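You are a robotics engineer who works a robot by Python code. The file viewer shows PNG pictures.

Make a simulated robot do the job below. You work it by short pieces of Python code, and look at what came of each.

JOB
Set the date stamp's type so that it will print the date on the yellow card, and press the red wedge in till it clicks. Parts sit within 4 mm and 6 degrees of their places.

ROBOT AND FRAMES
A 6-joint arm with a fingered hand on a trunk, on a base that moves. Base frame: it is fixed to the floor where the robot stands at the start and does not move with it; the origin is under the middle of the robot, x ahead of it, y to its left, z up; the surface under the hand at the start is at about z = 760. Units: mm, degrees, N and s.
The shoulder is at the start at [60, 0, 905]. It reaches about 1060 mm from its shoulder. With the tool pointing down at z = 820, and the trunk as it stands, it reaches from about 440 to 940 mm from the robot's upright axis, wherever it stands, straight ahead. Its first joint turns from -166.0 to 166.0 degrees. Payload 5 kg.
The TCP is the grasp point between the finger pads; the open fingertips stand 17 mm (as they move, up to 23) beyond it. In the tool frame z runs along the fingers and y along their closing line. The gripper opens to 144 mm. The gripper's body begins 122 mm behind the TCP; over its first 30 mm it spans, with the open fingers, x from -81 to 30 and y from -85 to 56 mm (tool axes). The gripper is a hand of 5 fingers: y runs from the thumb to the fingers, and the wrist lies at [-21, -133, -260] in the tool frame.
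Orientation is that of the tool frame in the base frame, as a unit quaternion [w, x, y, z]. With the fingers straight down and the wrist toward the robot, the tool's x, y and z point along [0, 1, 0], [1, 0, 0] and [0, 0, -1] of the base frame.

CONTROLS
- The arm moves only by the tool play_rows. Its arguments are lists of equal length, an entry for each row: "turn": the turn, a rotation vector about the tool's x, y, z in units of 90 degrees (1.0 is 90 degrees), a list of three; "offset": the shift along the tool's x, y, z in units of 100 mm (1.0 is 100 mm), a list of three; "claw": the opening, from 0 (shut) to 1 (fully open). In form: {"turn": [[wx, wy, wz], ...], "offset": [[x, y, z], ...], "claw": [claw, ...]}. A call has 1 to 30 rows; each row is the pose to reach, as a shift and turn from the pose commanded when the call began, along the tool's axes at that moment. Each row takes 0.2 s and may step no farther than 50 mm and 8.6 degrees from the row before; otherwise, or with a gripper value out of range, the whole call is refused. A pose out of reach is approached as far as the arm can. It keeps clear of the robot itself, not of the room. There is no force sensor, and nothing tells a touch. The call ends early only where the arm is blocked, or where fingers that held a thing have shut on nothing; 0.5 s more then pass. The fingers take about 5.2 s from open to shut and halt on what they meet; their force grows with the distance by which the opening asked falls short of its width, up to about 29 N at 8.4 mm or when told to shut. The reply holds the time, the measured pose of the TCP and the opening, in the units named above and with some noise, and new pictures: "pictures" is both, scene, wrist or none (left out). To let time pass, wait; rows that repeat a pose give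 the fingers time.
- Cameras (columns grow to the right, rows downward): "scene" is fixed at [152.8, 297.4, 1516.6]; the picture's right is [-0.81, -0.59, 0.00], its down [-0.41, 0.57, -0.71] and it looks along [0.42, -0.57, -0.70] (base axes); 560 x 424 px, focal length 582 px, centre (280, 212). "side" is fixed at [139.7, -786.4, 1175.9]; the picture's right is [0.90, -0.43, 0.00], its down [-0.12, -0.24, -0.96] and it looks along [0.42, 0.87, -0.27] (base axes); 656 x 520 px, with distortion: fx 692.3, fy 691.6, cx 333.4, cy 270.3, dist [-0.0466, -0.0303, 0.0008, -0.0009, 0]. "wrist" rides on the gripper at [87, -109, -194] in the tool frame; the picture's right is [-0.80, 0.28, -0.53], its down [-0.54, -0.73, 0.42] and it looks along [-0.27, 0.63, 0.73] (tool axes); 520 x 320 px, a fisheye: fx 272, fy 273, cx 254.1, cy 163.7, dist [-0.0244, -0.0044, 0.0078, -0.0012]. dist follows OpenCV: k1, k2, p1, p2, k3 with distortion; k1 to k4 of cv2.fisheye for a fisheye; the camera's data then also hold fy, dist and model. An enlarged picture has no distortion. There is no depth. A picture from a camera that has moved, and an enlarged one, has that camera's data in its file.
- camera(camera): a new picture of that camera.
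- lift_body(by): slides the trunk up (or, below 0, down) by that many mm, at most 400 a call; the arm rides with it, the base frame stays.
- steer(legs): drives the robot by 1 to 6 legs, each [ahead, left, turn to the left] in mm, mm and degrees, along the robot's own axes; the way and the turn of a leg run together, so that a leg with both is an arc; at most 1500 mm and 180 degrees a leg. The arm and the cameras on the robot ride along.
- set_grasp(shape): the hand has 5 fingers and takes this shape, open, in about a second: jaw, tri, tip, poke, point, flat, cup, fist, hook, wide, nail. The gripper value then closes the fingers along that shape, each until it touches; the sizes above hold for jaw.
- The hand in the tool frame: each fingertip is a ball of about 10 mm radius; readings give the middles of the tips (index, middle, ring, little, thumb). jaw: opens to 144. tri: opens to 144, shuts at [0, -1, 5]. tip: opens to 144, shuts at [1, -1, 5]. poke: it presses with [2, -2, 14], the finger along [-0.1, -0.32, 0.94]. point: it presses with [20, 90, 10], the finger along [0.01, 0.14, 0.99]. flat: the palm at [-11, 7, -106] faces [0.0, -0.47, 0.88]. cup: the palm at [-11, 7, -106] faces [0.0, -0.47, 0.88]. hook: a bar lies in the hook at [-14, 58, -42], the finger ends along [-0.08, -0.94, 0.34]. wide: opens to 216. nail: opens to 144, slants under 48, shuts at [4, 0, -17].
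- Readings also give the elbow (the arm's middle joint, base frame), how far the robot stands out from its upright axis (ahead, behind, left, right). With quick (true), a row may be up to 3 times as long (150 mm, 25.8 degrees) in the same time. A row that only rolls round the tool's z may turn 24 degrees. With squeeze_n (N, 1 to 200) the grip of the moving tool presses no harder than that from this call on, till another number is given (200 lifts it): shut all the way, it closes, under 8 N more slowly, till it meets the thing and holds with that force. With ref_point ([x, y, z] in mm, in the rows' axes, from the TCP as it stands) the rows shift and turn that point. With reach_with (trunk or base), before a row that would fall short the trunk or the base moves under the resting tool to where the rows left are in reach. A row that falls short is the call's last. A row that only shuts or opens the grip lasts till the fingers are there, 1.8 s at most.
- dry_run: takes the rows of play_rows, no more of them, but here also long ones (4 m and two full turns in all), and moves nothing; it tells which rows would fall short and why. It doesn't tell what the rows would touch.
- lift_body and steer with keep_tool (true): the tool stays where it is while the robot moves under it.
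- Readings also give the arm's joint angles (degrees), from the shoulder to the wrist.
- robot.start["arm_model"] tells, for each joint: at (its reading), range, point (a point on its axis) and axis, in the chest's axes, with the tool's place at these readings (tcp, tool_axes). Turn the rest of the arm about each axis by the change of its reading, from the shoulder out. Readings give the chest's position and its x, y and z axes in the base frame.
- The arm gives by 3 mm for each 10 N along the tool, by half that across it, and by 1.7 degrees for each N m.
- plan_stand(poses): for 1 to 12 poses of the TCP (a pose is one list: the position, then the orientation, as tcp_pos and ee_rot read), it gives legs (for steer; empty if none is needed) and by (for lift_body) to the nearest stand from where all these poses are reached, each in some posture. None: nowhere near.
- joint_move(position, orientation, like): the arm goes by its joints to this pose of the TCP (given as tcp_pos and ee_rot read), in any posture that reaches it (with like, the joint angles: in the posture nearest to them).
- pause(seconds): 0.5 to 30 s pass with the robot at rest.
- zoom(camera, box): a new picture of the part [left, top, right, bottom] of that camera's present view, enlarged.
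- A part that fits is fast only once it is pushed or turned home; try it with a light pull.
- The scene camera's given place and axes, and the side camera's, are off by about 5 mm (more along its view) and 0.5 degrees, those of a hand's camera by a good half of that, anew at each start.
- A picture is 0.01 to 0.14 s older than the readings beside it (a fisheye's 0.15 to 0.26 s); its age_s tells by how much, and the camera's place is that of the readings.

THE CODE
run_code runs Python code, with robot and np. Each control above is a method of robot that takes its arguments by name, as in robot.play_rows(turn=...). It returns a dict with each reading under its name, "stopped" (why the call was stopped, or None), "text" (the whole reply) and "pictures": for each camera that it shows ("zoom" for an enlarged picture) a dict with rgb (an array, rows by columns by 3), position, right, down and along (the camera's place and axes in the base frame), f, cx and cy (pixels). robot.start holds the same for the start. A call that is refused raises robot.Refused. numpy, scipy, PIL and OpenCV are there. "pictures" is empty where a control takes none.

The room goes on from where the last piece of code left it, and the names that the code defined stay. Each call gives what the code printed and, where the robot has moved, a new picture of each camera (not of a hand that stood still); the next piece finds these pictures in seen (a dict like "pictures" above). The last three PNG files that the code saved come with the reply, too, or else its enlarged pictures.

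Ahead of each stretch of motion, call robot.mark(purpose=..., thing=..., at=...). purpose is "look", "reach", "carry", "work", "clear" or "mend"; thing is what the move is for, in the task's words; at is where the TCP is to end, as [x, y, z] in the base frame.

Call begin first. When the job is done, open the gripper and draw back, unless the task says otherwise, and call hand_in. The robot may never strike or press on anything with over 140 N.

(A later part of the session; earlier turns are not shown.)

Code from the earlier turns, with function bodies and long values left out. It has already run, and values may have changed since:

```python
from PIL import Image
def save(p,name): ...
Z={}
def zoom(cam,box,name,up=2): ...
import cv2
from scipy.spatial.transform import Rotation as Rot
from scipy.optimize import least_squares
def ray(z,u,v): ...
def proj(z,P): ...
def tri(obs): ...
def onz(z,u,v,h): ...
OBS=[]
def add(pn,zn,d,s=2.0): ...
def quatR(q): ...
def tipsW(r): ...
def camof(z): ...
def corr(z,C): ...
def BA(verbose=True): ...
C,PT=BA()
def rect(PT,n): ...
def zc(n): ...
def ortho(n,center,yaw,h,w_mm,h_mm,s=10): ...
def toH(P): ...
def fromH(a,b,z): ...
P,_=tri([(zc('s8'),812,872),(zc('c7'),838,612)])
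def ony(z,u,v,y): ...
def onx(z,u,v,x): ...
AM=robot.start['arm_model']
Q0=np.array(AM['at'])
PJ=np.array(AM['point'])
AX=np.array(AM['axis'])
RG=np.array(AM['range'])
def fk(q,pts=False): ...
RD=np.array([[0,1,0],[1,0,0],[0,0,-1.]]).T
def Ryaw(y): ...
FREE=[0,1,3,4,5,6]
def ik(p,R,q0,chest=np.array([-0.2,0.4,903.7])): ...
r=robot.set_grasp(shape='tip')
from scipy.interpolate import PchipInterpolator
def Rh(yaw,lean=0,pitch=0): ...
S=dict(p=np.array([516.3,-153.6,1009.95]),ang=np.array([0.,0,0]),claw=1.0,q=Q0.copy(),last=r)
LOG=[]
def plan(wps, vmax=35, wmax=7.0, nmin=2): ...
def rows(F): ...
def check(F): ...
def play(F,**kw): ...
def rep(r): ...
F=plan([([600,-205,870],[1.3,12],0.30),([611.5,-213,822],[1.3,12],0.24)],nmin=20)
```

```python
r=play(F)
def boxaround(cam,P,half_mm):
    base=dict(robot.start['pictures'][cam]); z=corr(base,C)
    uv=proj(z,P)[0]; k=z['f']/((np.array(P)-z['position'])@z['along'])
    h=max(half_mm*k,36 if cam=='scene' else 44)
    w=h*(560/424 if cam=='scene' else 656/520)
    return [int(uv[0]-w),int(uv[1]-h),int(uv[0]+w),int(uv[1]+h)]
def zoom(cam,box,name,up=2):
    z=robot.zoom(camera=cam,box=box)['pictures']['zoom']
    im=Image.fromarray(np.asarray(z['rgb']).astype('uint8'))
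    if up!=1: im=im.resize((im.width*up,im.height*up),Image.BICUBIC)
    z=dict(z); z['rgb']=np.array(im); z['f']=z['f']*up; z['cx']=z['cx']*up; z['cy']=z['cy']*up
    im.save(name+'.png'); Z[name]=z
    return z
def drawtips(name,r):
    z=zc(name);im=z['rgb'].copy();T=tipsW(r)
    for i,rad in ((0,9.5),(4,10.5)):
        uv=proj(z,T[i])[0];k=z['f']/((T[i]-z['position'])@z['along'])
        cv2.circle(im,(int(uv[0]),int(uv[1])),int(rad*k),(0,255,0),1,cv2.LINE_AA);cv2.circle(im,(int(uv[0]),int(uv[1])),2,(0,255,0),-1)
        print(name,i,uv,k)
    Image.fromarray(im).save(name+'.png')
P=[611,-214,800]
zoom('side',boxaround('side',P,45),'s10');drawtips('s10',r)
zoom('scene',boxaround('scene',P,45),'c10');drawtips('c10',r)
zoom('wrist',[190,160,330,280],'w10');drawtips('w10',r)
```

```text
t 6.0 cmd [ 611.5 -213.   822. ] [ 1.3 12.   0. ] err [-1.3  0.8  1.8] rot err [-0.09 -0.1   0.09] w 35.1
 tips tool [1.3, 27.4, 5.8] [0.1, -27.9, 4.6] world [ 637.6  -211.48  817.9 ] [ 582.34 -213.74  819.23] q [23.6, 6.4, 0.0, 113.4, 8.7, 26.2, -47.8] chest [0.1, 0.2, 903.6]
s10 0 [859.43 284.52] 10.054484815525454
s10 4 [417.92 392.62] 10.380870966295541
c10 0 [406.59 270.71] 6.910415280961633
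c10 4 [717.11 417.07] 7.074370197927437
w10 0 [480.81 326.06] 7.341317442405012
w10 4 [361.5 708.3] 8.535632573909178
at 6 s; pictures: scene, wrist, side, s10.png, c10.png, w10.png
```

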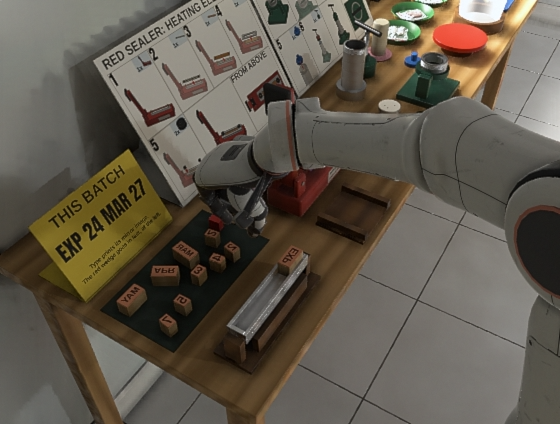

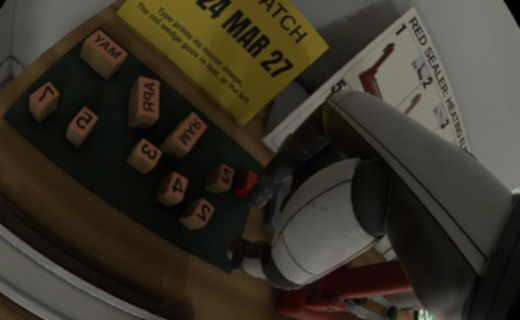

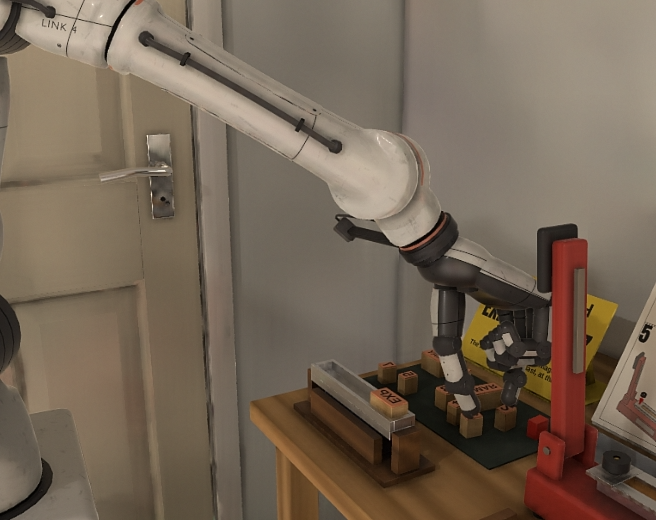

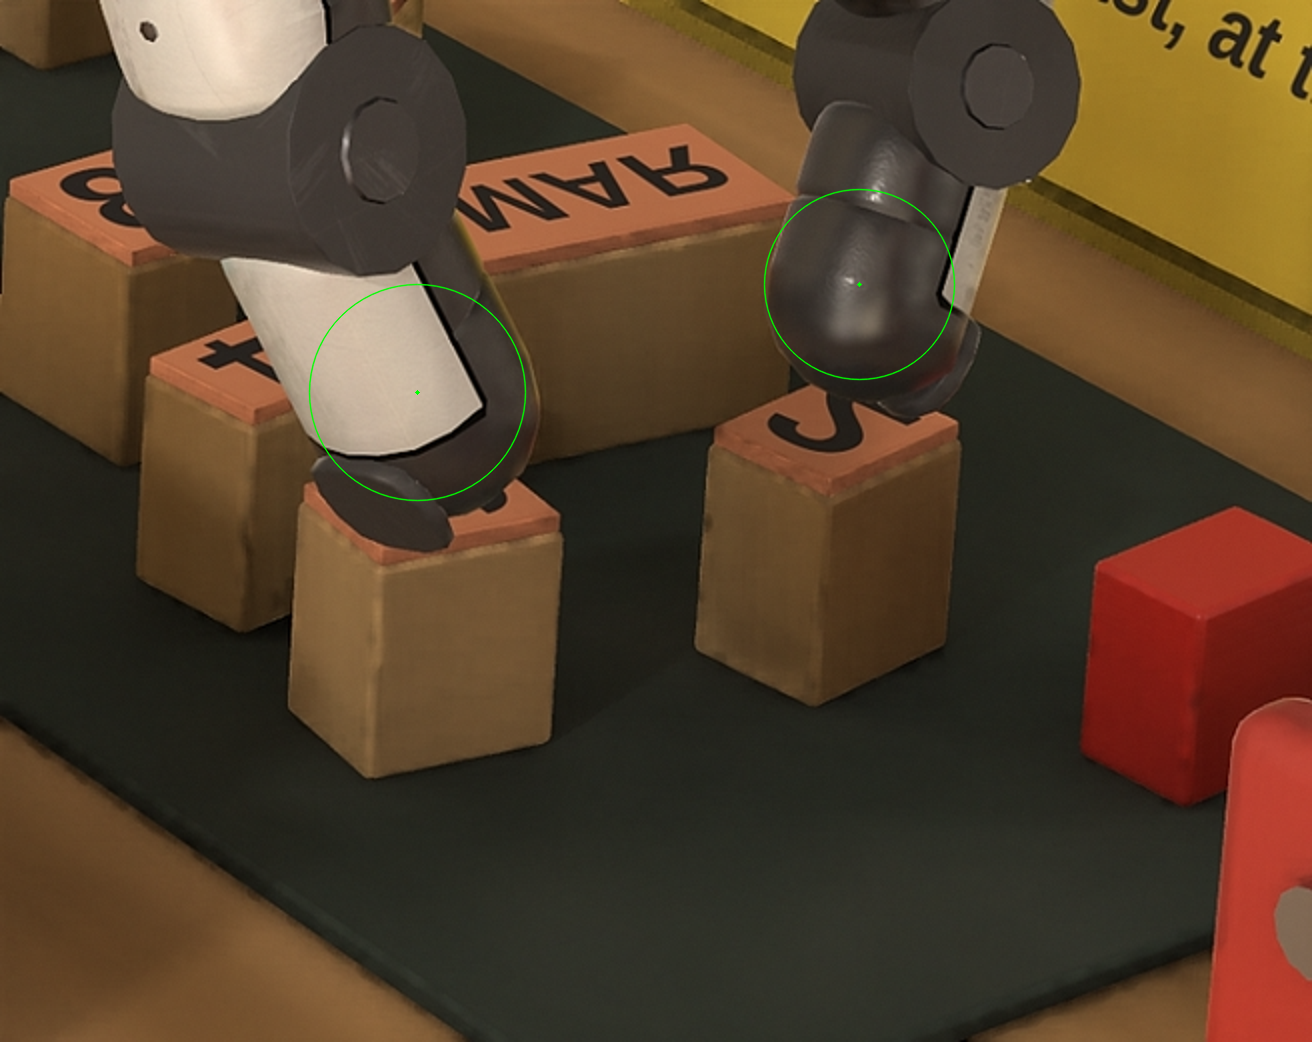

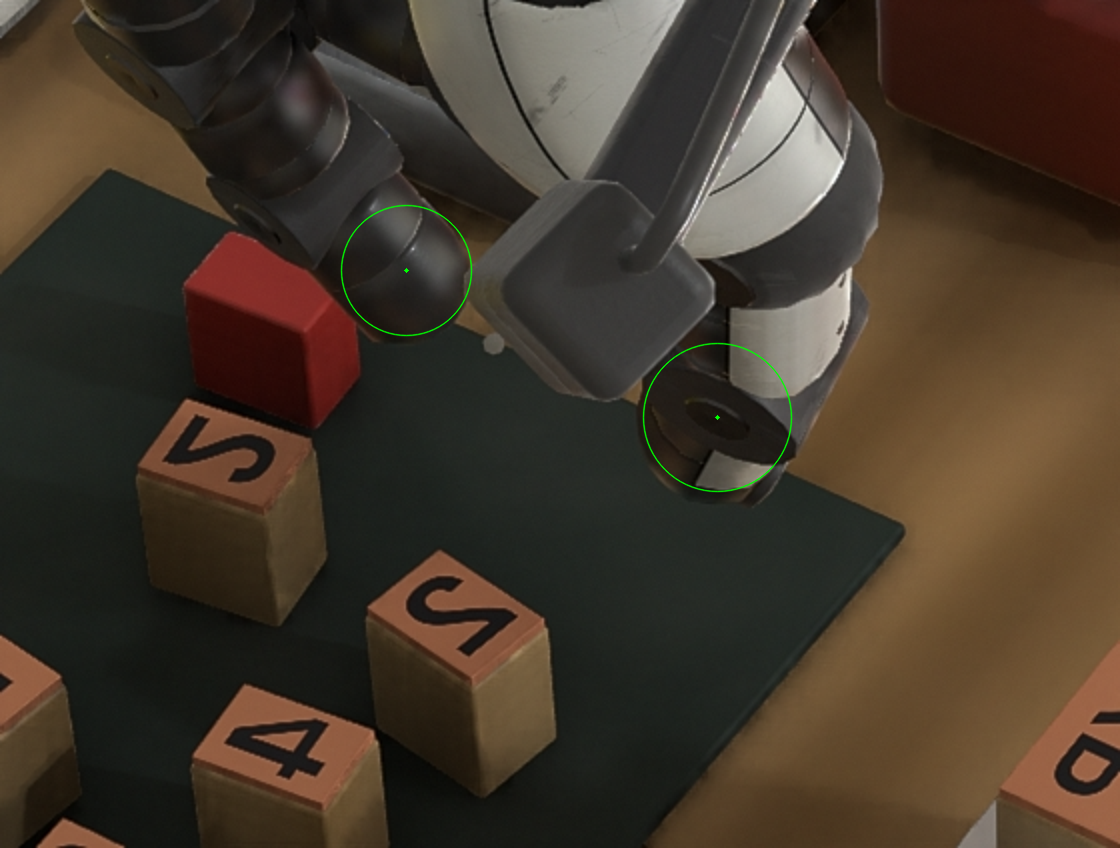

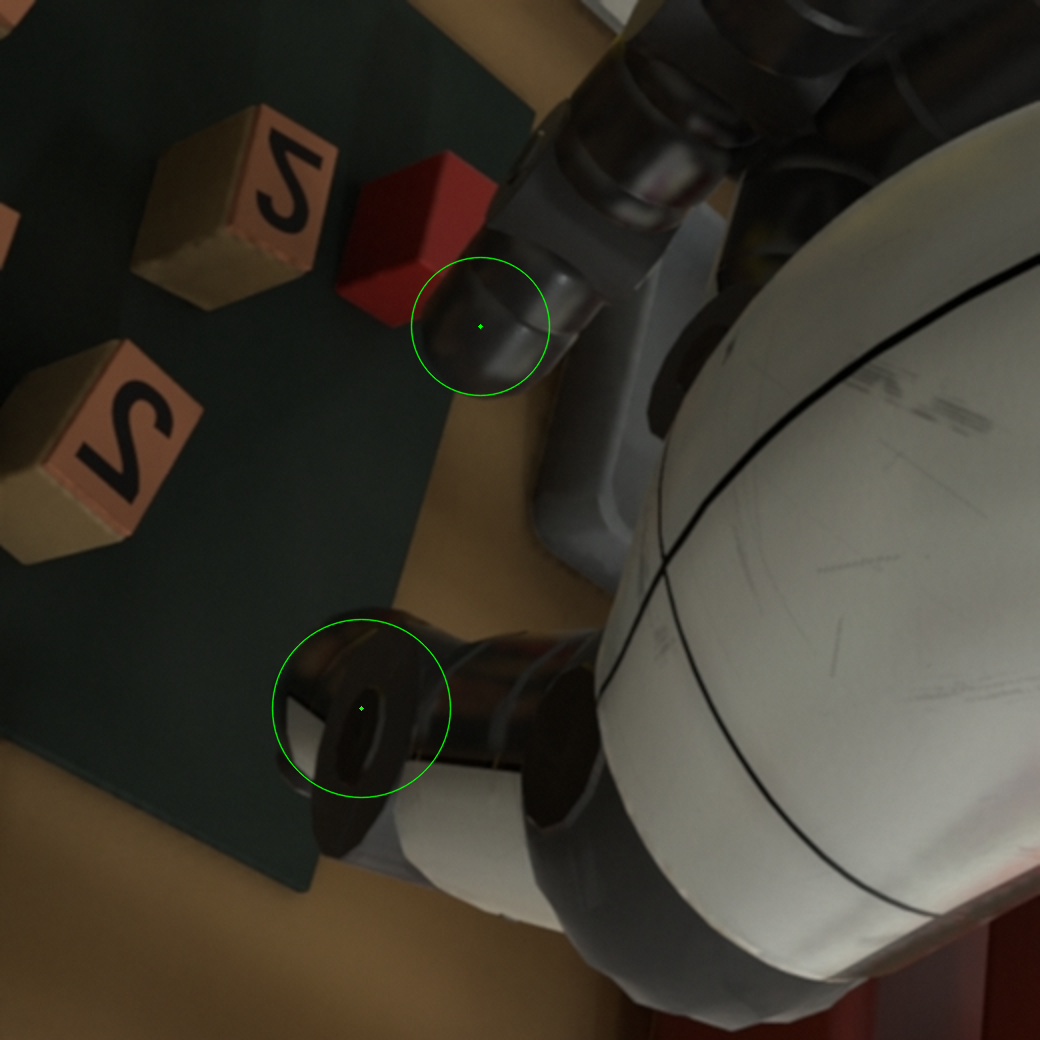

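```python
w0=robot.start['pictures']['wrist']; R0=quatR(robot.start['ee_rot'])
CW=R0.T@(w0['position']-robot.start['tcp_pos']); AW=R0.T@np.stack([w0['right'],w0['down'],w0['along']],1)
print(CW)
def posew(w):
    A=np.stack([w['right'],w['down'],w['along']],1); R=Rot.from_matrix(A@AW.T).as_matrix()
    return w['position']-R@CW,R
print(posew(Z['w1'])[0],posew(Z['w10'])[0],posew(seen['wrist'])[0],r['tcp_pos'])
for i in range(4):
    p,R=posew(robot.camera(camera='wrist')['pictures']['wrist']);print(p,np.degrees(Rot.from_matrix(R@Rh(*S['ang']).T).as_rotvec()))
```

```text
[  87.3 -107.7 -193.2]
[ 516.4 -153.6 1009.8] [ 611.22 -213.64  822.9 ] [ 611.22 -213.64  822.9 ] [610.2, -212.2, 823.8]
[ 611.22 -213.64  822.9 ] [-0.1  -0.06 -0.03]
[ 611.22 -213.64  822.9 ] [-0.1  -0.06 -0.03]
[ 611.22 -213.64  822.9 ] [-0.1  -0.06 -0.03]
[ 611.22 -213.64  822.9 ] [-0.1  -0.06 -0.03]
at 6 s; pictures: none, as the robot has not moved
```

```python
def drawpts(name,gain=1.0):
    z=zc(name);im=np.clip(z['rgb']*gain,0,255).astype('uint8')
    for n,P in PT.items():
        if (P-z['position'])@z['along']<=0: continue
        u,v=proj(z,P)[0]
        if 0<u<im.shape[1] and 0<v<im.shape[0]:
            cv2.circle(im,(int(u),int(v)),1,(0,255,0),-1);print(n,int(u),int(v),end='; ')
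    print();Image.fromarray(im).save(name+'.png')
R10=r
zoom('wrist',[120,105,250,240],'w11');drawpts('w11',1.6)
zoom('wrist',[20,20,140,150],'w12');drawpts('w12',1.6)
zoom('wrist',[215,175,295,280],'w13');drawpts('w13',3.0)
```

```text
2a_FL 853 793; 2a_FR 929 850; 2a_NL 799 927; 2a_NR 879 984; 2b_FL 830 449; 2b_FR 905 495; 2b_NL 799 574; 2b_NR 879 617; 3_FL 232 262; 3_FR 384 367; 3_NL 167 356; 3_NR 329 462; 4_FL 480 506; 4_FR 581 562; 4_NL 421 655; 4_NR 529 707; APR_NL 176 78; APR_NR 349 116; MAR_FL 612 85; MAR_FR 716 188; MAR_NL 457 260; MAR_NR 578 369; W_FL 1018 494; W_NL 989 607; 
3_NL 1010 959; 5_FL 718 747; 5_FR 802 803; 5_NL 630 826; 5_NR 722 883; 7_FL 435 586; 7_FR 530 663; 7_NL 287 645; 7_NR 393 727; APR_FL 1013 633; APR_NL 1015 801; MAY_FR 932 512; MAY_NR 874 562; 
2a_FL 242 356; 2a_FR 342 432; 2a_NL 169 534; 2a_NR 276 610; 2b_NL 169 64; 2b_NR 276 121; M_NR 269 960; W_FR 536 11; W_NL 423 108; W_NR 503 162;
at 6 s; pictures: w11.png, w12.png, w13.png
```

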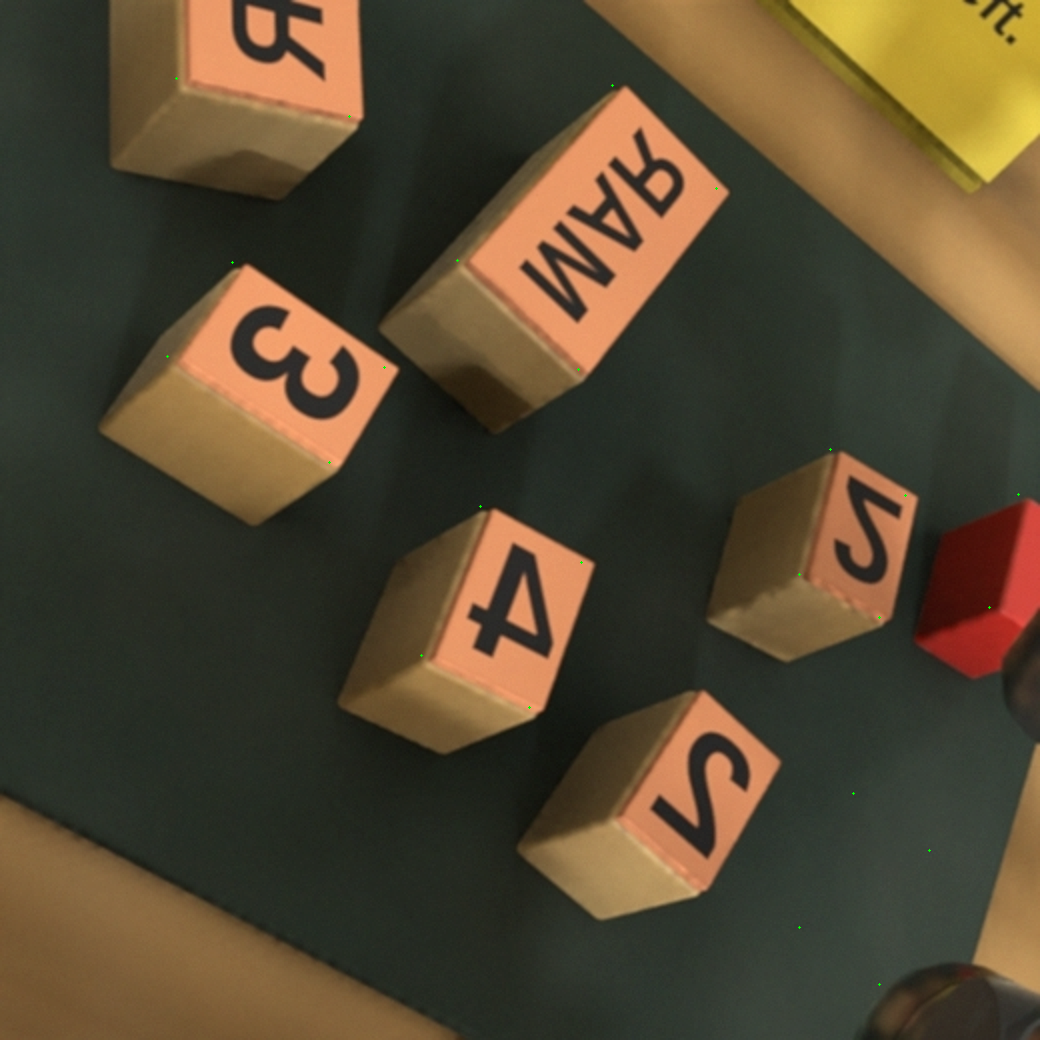

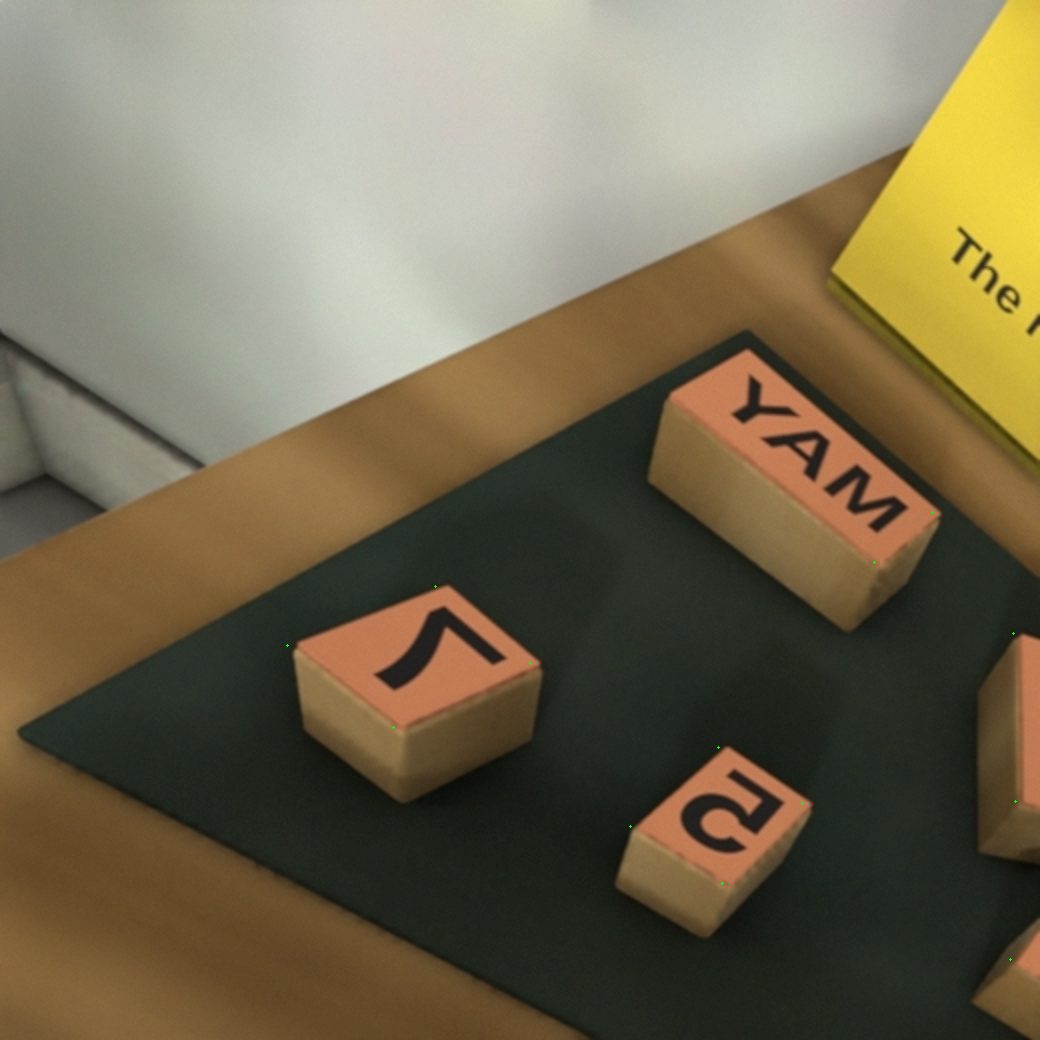

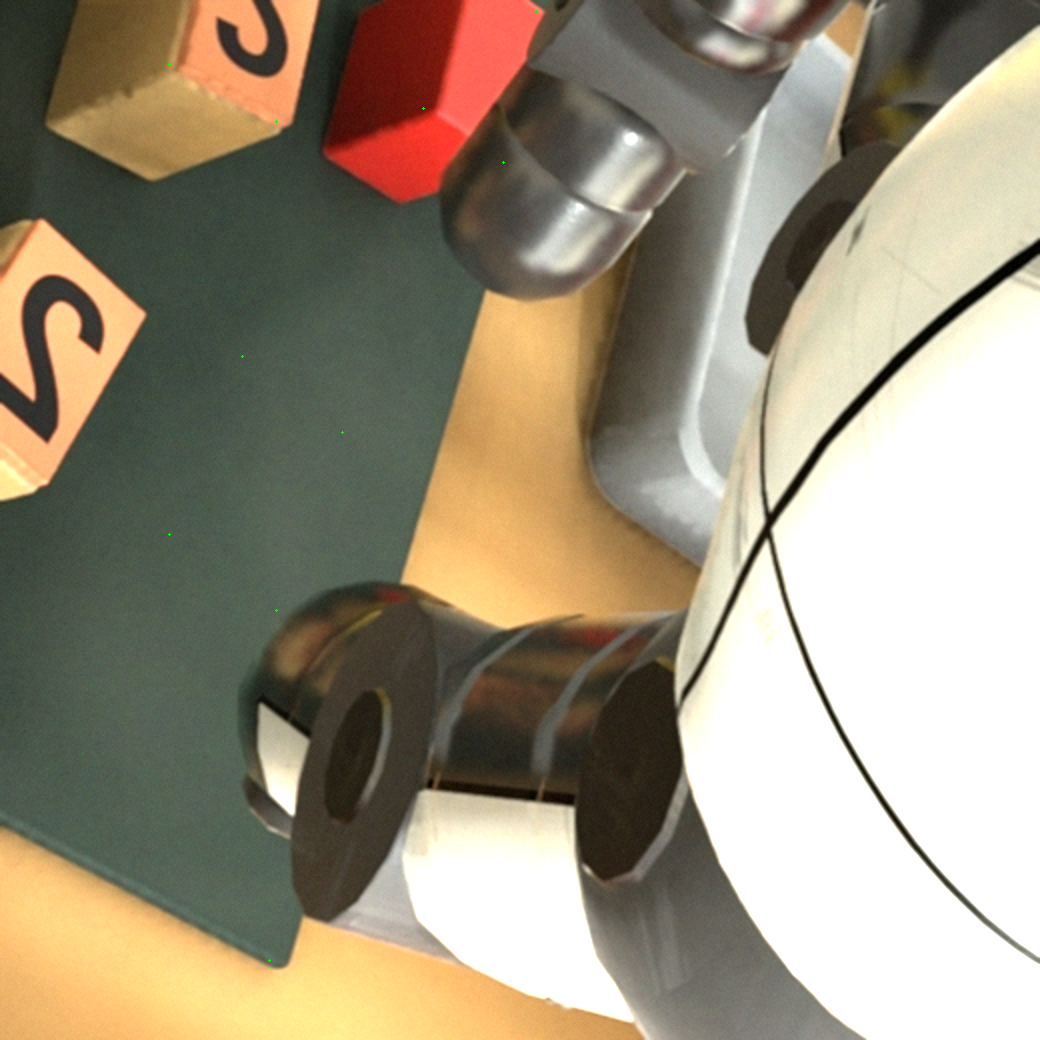

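```python
add('2c','c10',dict(FL=(367,609),FR=(440,550),NR=(545,618),NL=(472,679)))
add('2c','s10',dict(FR=(559,515)))
add('2c','w11',dict(FL=(703,690),FR=(781,761),NR=(706,890),NL=(622,816)))
add('2b','w11',dict(FL=(841,451),FR=(918,497),NR=(890,619),NL=(809,577)))
add('4','w11',dict(FL=(494,508),FR=(595,564),NR=(542,710),NL=(433,658)))
add('3','w11',dict(FL=(246,264),FR=(399,369),NR=(341,465),NL=(181,358)))
add('MAR','w11',dict(FL=(626,86),FR=(729,190),NR=(588,371),NL=(470,262)))
add('APR','w11',dict(NR=(363,117),NL=(189,80)))
add('7','w12',dict(FL=(447,585),FR=(541,663),NR=(405,726),NL=(298,643)))
add('5','w12',dict(FL=(727,746),FR=(812,803),NR=(731,883),NL=(640,826)))
add('MAY','w12',dict(FR=(941,513),NR=(883,562)))
add('M','w13',dict(NR=(287,968)),4)
# hand observations: (tool-frame tip, wrist picture giving the pose, zoom, u, v, sigma mm)
HO=[]
ft0=np.array(robot.start['fingertips']);ft1=np.array(R10['fingertips'])
for i,zn,u,v in [(4,'s6',388,742),(0,'s7',455,650),(1,'s7',653,733),(2,'s7',864,725),(3,'s7',1055,410),(4,'c7',933,650),(0,'c7',120,297),(1,'c7',205,230),(2,'c7',287,140)]: HO.append((ft0[i],'w1',zn,u,v,0.5))
for i,zn,u,v in [(0,'s10',866,300),(4,'s10',427,405),(0,'c10',404,276),(4,'c10',714,424),(0,'w13',533,203),(4,'w13',362,708)]: HO.append((ft1[i],'w10',zn,u,v,0.4))
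def BA():
    names=sorted({o[0] for o in OBS if len({camof(Z[p[1]]) for p in OBS if p[0]==o[0]})>=2})
    X0=np.array([tri([(zc(o[1]),o[2],o[3]) for o in OBS if o[0]==n])[0] for n in names])
    idx={n:i for i,n in enumerate(names)}
    mat=[i for n,i in idx.items() if n.split('_')[0] in ('2a','2b','2c','4','MAR','7','5','3','MAY','APR')]
    hol=[i for n,i in idx.items() if n.split('_')[0]=='H']
    G={}
    for pn,zn,u,v,s in OBS:
        if pn in idx: G.setdefault(zn,[]).append((idx[pn],u,v,s))
    G={k:np.array(v) for k,v in G.items()}
    PW={h[1]:posew(Z[h[1]]) for h in HO}
    def res(x):
        C=x[:18].reshape(3,6);d=x[18:21];X=x[21:].reshape(-1,3)
        zz={zn:corr(Z[zn],C) for zn in set(G)|{h[2] for h in HO}}
        R=[]
        for t,wn,zn,u,v,s in HO:
            p,Rr=PW[wn];P=p+Rr@(t+d);z=zz[zn];k=((P-z['position'])@z['along'])/z['f']
            R.append((proj(z,P)[0]-[u,v])*k/s)
        for zn,g in G.items(): R.append(((proj(zz[zn],X[g[:,0].astype(int)])-g[:,1:3])/g[:,3:]).ravel())
        R+=[(X[mat,2]-X[mat,2].mean())/0.15,(X[hol,2]-X[hol,2].mean())/0.3,d/1.5]
        R.append((C/np.array([[3,3,6,.35,.35,.35],[3,3,6,.35,.35,.35],[2,2,3,.3,.3,.3]])).ravel())
        return np.concatenate(R)
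    s=least_squares(res,np.r_[C.ravel(),0,0,0,X0.ravel()],loss='soft_l1',f_scale=1.5)
    Cn=s.x[:18].reshape(3,6);X=s.x[21:].reshape(-1,3)
    print('rms',np.sqrt(np.mean(s.fun**2))); print(Cn,'d',s.x[18:21]); print('hand res',s.fun[:2*len(HO)])
    return Cn,s.x[18:21],{n:X[i] for n,i in idx.items()}
C,DT,PT=BA()
for n in ('2a','2c','2b','4','MAR','7','5','3','APR','EXP','W','H'): 
    c,*o=rect(PT,n);print(n,c,np.array(o))
p,R=posew(Z['w10']);print('true tcp',p+R@DT,'reading',R10['tcp_pos'],'cmd',S['p'])
p,R=posew(Z['w1']);print('true tcp',p+R@DT,'reading',robot.start['tcp_pos'])
```

```text
rms 0.5422971422405293
[[-0.74  1.72 -5.89  0.45 -0.11  0.11]
 [-0.28 -5.81  2.44 -0.21 -0.2  -0.07]
 [-0.05 -0.2  -0.16 -0.09  0.04  0.02]] d [ 0.42  0.25 -3.  ]
hand res [-0.89 -0.26 -1.71  1.36  0.49 -0.02  0.53 -0.15 -0.56 -0.07 -0.37  0.11 -1.12  2.47  0.45  0.16 -0.2  -0.75  0.65 -0.19 -0.16  0.35 -0.36 -0.43
 -0.28 -0.98 -1.02 -0.21  1.69  1.4 ]
2a [ 611.76 -214.22  791.54] [20.75 14.92  1.57  1.1 ]
2c [ 608.24 -184.2   791.53] [20.85 14.94 -4.36 -4.69]
2b [ 655.91 -188.99  791.53] [20.9  14.84 12.82 12.48]
4 [ 612.16 -150.87  791.51] [20.82 14.95 10.93 10.81]
MAR [ 666.95 -132.78  791.54] [40.72 20.66 -3.08 -2.24]
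7 [591.37 -11.85 791.5 ] [20.73 14.96 -4.34 -3.91]
5 [599.75 -52.81 791.54] [20.92 14.75  4.92  4.43]
3 [ 619.53 -112.64  791.51] [14.88 20.97  5.61  5.17]
APR [663.42 -79.93 791.52] [40.85 20.76 35.8  36.16]
EXP [ 490.73 -189.09  842.44] [20.58 40.7   4.5   4.64]
W [ 677.19 -222.71  787.43] [21.78 13.36  8.99  8.58]
H [ 485.65 -128.21  828.3 ] [ 32.01 176.04   4.52   4.66]
true tcp [ 611.44 -212.6   825.74] reading [610.2, -212.2, 823.8] cmd [ 611.5 -213.   822. ]
true tcp [ 516.65 -153.18 1012.8 ] reading [516.4, -153.6, 1009.8]
at 6 s; pictures: none, as the robot has not moved
```

```python
def BA(dp=(0.3,1.3,0.8),ds=0.5):
    names=sorted({o[0] for o in OBS if len({camof(Z[p[1]]) for p in OBS if p[0]==o[0]})>=2})
    X0=np.array([tri([(zc(o[1]),o[2],o[3]) for o in OBS if o[0]==n])[0] for n in names])
    idx={n:i for i,n in enumerate(names)}
    mat=[i for n,i in idx.items() if n.split('_')[0] in ('2a','2b','2c','4','MAR','7','5','3','MAY','APR')]
    hol=[i for n,i in idx.items() if n.split('_')[0]=='H']
    G={}
    for pn,zn,u,v,s in OBS:
        if pn in idx: G.setdefault(zn,[]).append((idx[pn],u,v,s))
    G={k:np.array(v) for k,v in G.items()}
    PW={h[1]:posew(Z[h[1]]) for h in HO}
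    def res(x):
        C=x[:18].reshape(3,6);d=x[18:21];X=x[21:].reshape(-1,3)
        zz={zn:corr(Z[zn],C) for zn in set(G)|{h[2] for h in HO}}
        R=[]
        for t,wn,zn,u,v,s in HO:
            p,Rr=PW[wn];P=p+Rr@(t+d);z=zz[zn];k=((P-z['position'])@z['along'])/z['f']
            R.append((proj(z,P)[0]-[u,v])*k/s)
        for zn,g in G.items(): R.append(((proj(zz[zn],X[g[:,0].astype(int)])-g[:,1:3])/g[:,3:]).ravel())
        R+=[(X[mat,2]-X[mat,2].mean())/0.15,(X[hol,2]-X[hol,2].mean())/0.3,(d-dp)/ds]
        R.append((C/np.array([[4,4,7,.35,.35,.35],[4,4,7,.35,.35,.35],[2.5,2.5,4,.3,.3,.3]])).ravel())
        return np.concatenate(R)
    s=least_squares(res,np.r_[C.ravel(),0,0,0,X0.ravel()],loss='soft_l1',f_scale=1.5)
    Cn=s.x[:18].reshape(3,6);X=s.x[21:].reshape(-1,3)
    print('rms',np.sqrt(np.mean(s.fun**2))); print(Cn,'d',s.x[18:21]); print('hand res',s.fun[:2*len(HO)])
    return Cn,s.x[18:21],{n:X[i] for n,i in idx.items()}
C,DT,PT=BA()
for n in ('2c','2b','4','MAR','7','EXP','W','H'): 
    c,*o=rect(PT,n);print(n,c,np.array(o))
HE=rect(PT,'EXP')[0]
def true_pose():
    p,R=posew(robot.camera(camera='wrist')['pictures']['wrist']);return p+R@DT,R
p,R=true_pose();print('true tcp',p,'reading',R10['tcp_pos'],'cmd',S['p'], 'tips',p+ft1[[0,4]]@R.T)
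p,R=posew(Z['w1']);print('true tcp',p+R@DT,'reading',robot.start['tcp_pos'])
```

```text
rms 0.5603111418523036
[[-2.41  4.39 -3.34  0.53 -0.05  0.12]
 [ 0.45 -3.13  2.83 -0.21 -0.18 -0.09]
 [-1.88 -0.06  2.35 -0.15  0.15 -0.  ]] d [0.4  1.33 0.  ]
hand res [-0.87 -0.22 -2.05  1.49  0.12  0.11  0.14 -0.01 -0.96  0.13 -0.45  0.02 -1.35  2.59  0.18  0.32 -0.49 -0.56  0.93 -0.11  0.2   0.41 -0.25 -0.69
 -0.12 -1.34 -0.93 -0.11  1.99  1.36]
2c [ 609.29 -184.71  788.56] [20.86 14.95 -4.4  -4.72]
2b [ 656.98 -189.52  788.57] [20.9  14.85 12.8  12.45]
4 [ 613.22 -151.34  788.53] [20.83 14.97 10.89 10.79]
MAR [ 668.04 -133.27  788.58] [40.73 20.67 -3.13 -2.24]
7 [592.46 -12.24 788.51] [20.72 14.96 -4.37 -3.92]
EXP [ 491.77 -189.42  839.41] [20.59 40.75  4.45  4.62]
W [ 678.23 -223.28  784.51] [21.78 13.37  8.95  8.55]
H [ 486.7  -128.48  825.27] [ 32.01 176.21   4.49   4.63]
true tcp [ 612.54 -213.22  822.81] reading [610.2, -212.2, 823.8] cmd [ 611.5 -213.   822. ] tips [[ 639.94 -212.56  816.89]
 [ 584.67 -214.71  818.27]]
true tcp [ 517.73 -153.2  1009.8 ] reading [516.4, -153.6, 1009.8]
at 6 s; pictures: none, as the robot has not moved
```

```python
GP=np.array([0.7,0.3,5.2]); BIAS=np.array([1.0,-0.2,0.8])
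def cmd(G,ang): return np.array(G,float)-Rh(*ang)@GP-BIAS
def wp(G,ang,claw): return (cmd(G,ang),ang,claw)
def state():
    p,R=true_pose();ft=np.array(S['last']['fingertips']);T=p+ft[[0,4]]@R.T
    d=T[0]-T[1];u=d/np.linalg.norm(d);m=(T[0]-9.6*u+T[1]+10.7*u)/2
    print('bias now',p-S['p'],'roterr',np.degrees(Rot.from_matrix(R@Rh(*S['ang']).T).as_rotvec()),'pinch',m,'gap',round(np.linalg.norm(d)-20.3,1),'yaw',round(np.degrees(np.arctan2(u[1],u[0])),1),'elev',round(np.degrees(np.arcsin(u[2])),1))
    return p,R,T
def drawtips(name,T,gain=1.0):
    z=zc(name);im=np.clip(z['rgb']*gain,0,255).astype('uint8')
    for t,rad in zip(T,(9.6,10.7)):
        d=t-z['position'];d/=np.linalg.norm(d);a=np.cross(d,[0,0,1]);a/=np.linalg.norm(a);b=np.cross(d,a)
        th=np.linspace(0,2*np.pi,40)[:,None]
        for u,v in proj(z,t+rad*(np.cos(th)*a+np.sin(th)*b)): cv2.circle(im,(int(u),int(v)),1,(0,255,0),-1)
    Image.fromarray(im).save(name+'.png')
c2=rect(PT,'2c')[0]; A=[-4.56-1.26,12,-1.9]
robot.mark(purpose='reach',thing='type 2',at=cmd([c2[0],c2[1],782.8],A).round(1).tolist())
F=plan([wp([610.5,-192,812],[-4,12,-1.5],0.178),wp([c2[0],c2[1],802],A,0.178)],vmax=15)
r=play(F);p,R,T=state()
P=[615,-185,795]
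zoom('side',boxaround('side',P,45),'s11');drawtips('s11',T)
zoom('scene',boxaround('scene',P,45),'c11');drawtips('c11',T)
zoom('wrist',[205,170,295,260],'w14');drawtips('w14',T,2)
```

```text
t 7.5 cmd [ 607.86 -184.06  806.42] [-5.82 12.   -1.9 ] err [-1.36  0.66  1.08] rot err [-0.03 -0.08  0.16] w 22.5
 tips tool [2.9, 20.5, 5.1] [-0.2, -22.5, 4.0] world [ 627.26 -183.67  802.62] [ 584.16 -182.22  802.85] q [18.4, 4.3, 0.0, 119.0, -10.1, 18.8, -16.8] chest [0.1, 0.3, 903.6]
bias now [-0.    0.31  0.53] roterr [-0.13 -0.02  0.11] pinch [ 607.61 -183.33  802.18] gap 22.8 yaw -2.0 elev -0.4
at 7 s; pictures: scene, wrist, side, s11.png, c11.png, w14.png
```

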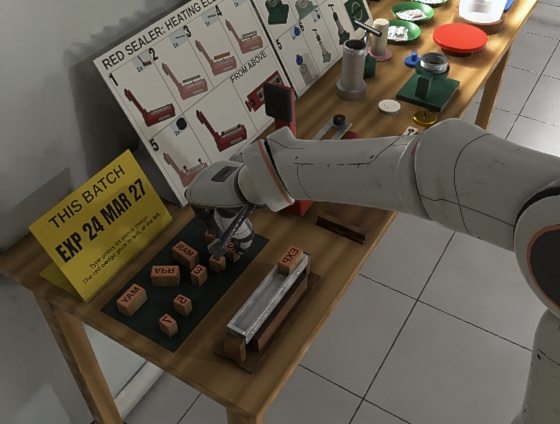

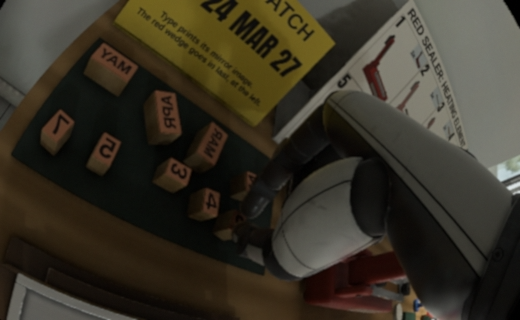

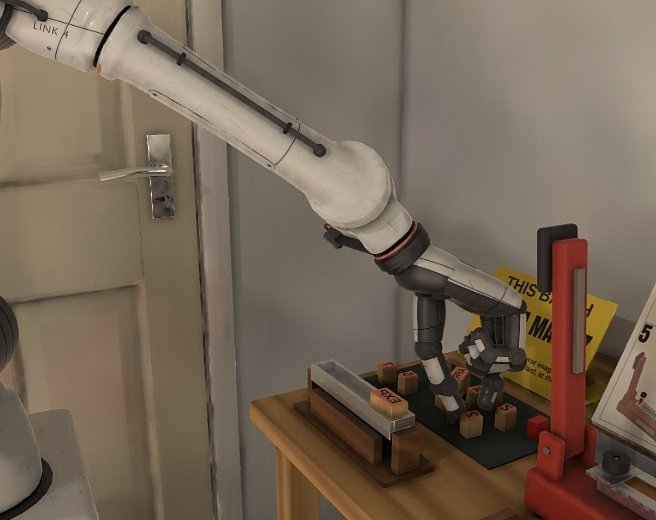

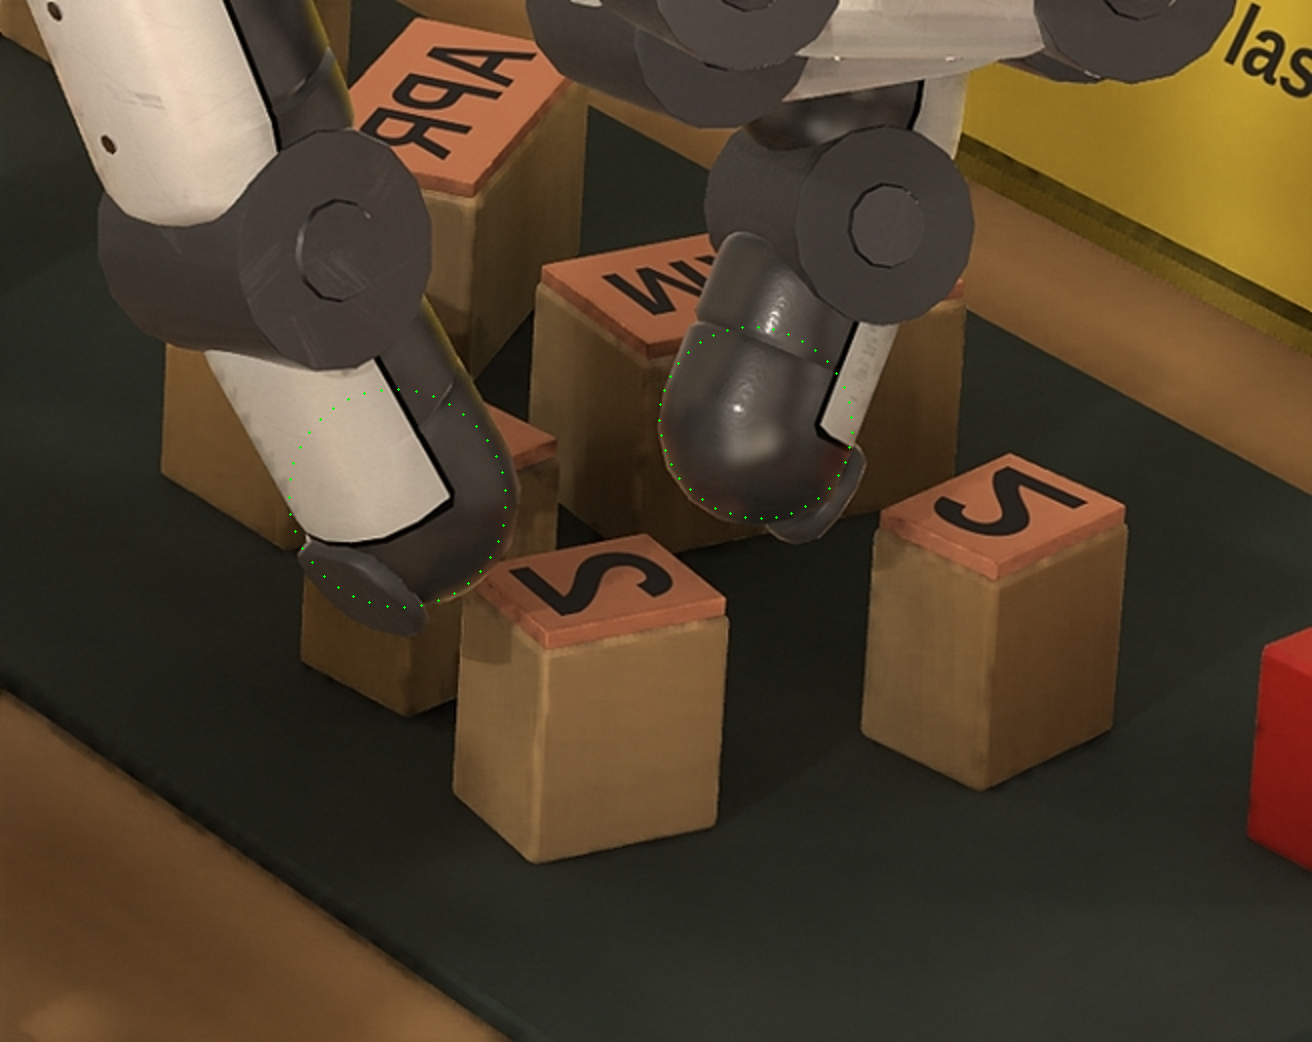

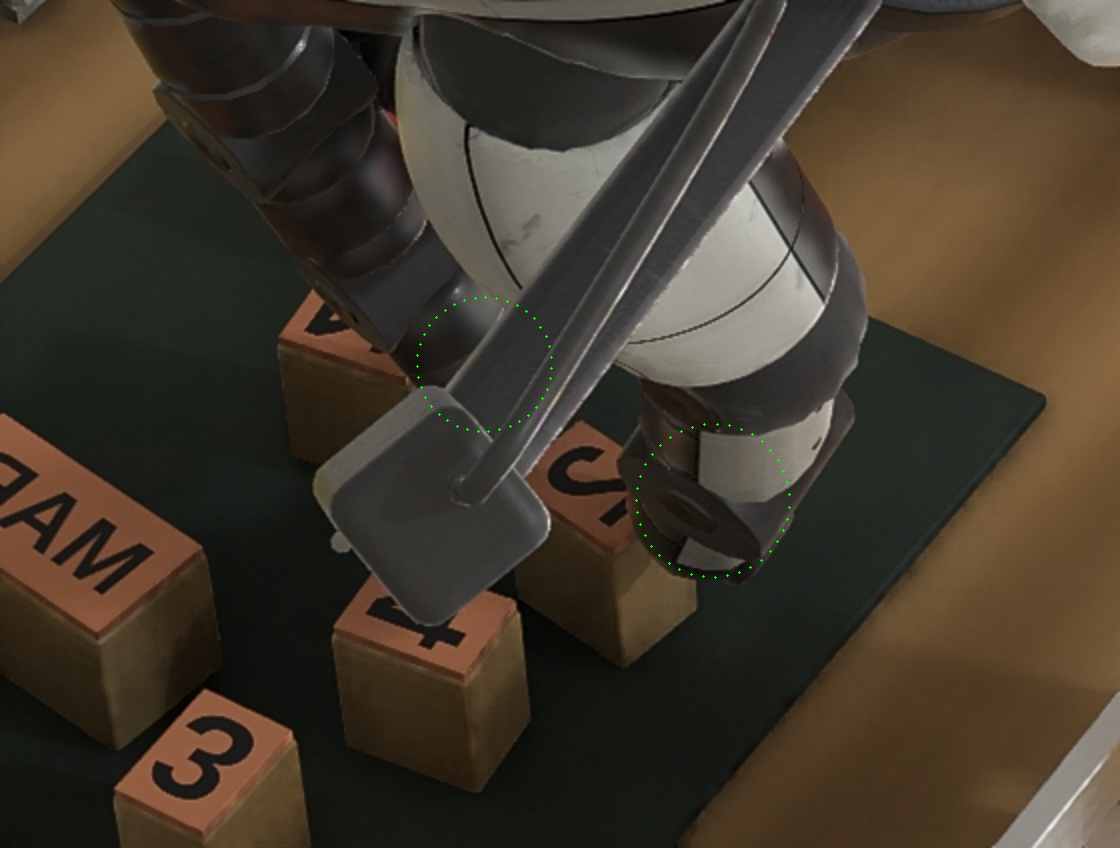

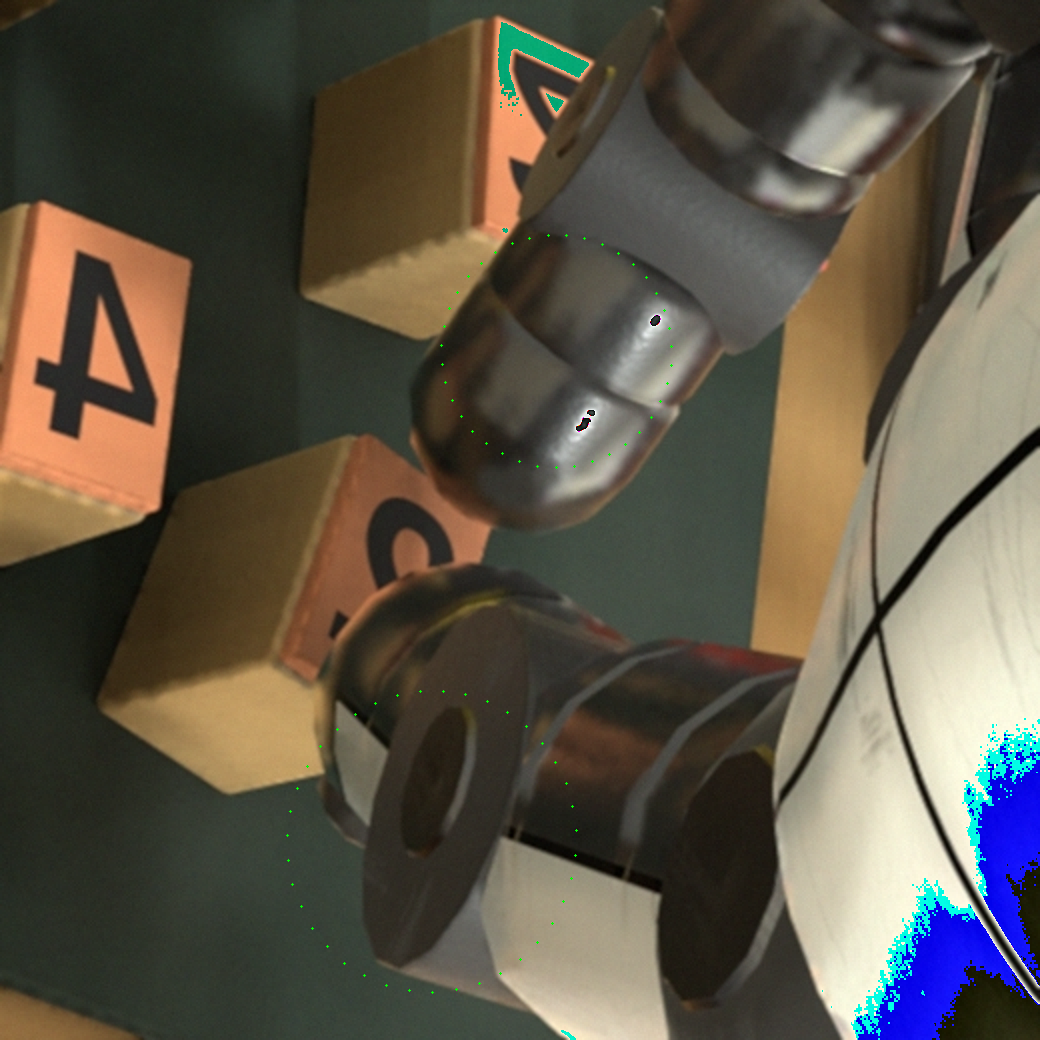

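```python
import time
print(F[:,6]*144)
time.sleep(0.5)
zoom('side',boxaround('side',P,45),'s11');drawtips('s11',T)
zoom('wrist',[205,170,295,260],'w14');drawtips('w14',T,2.0)
state();
```

```text
[33.05 28.72 25.63 25.63 25.63]
bias now [-0.    0.31  0.53] roterr [-0.13 -0.02  0.11] pinch [ 607.61 -183.33  802.18] gap 22.8 yaw -2.0 elev -0.4
at 7 s; pictures: s11.png, w14.png
```

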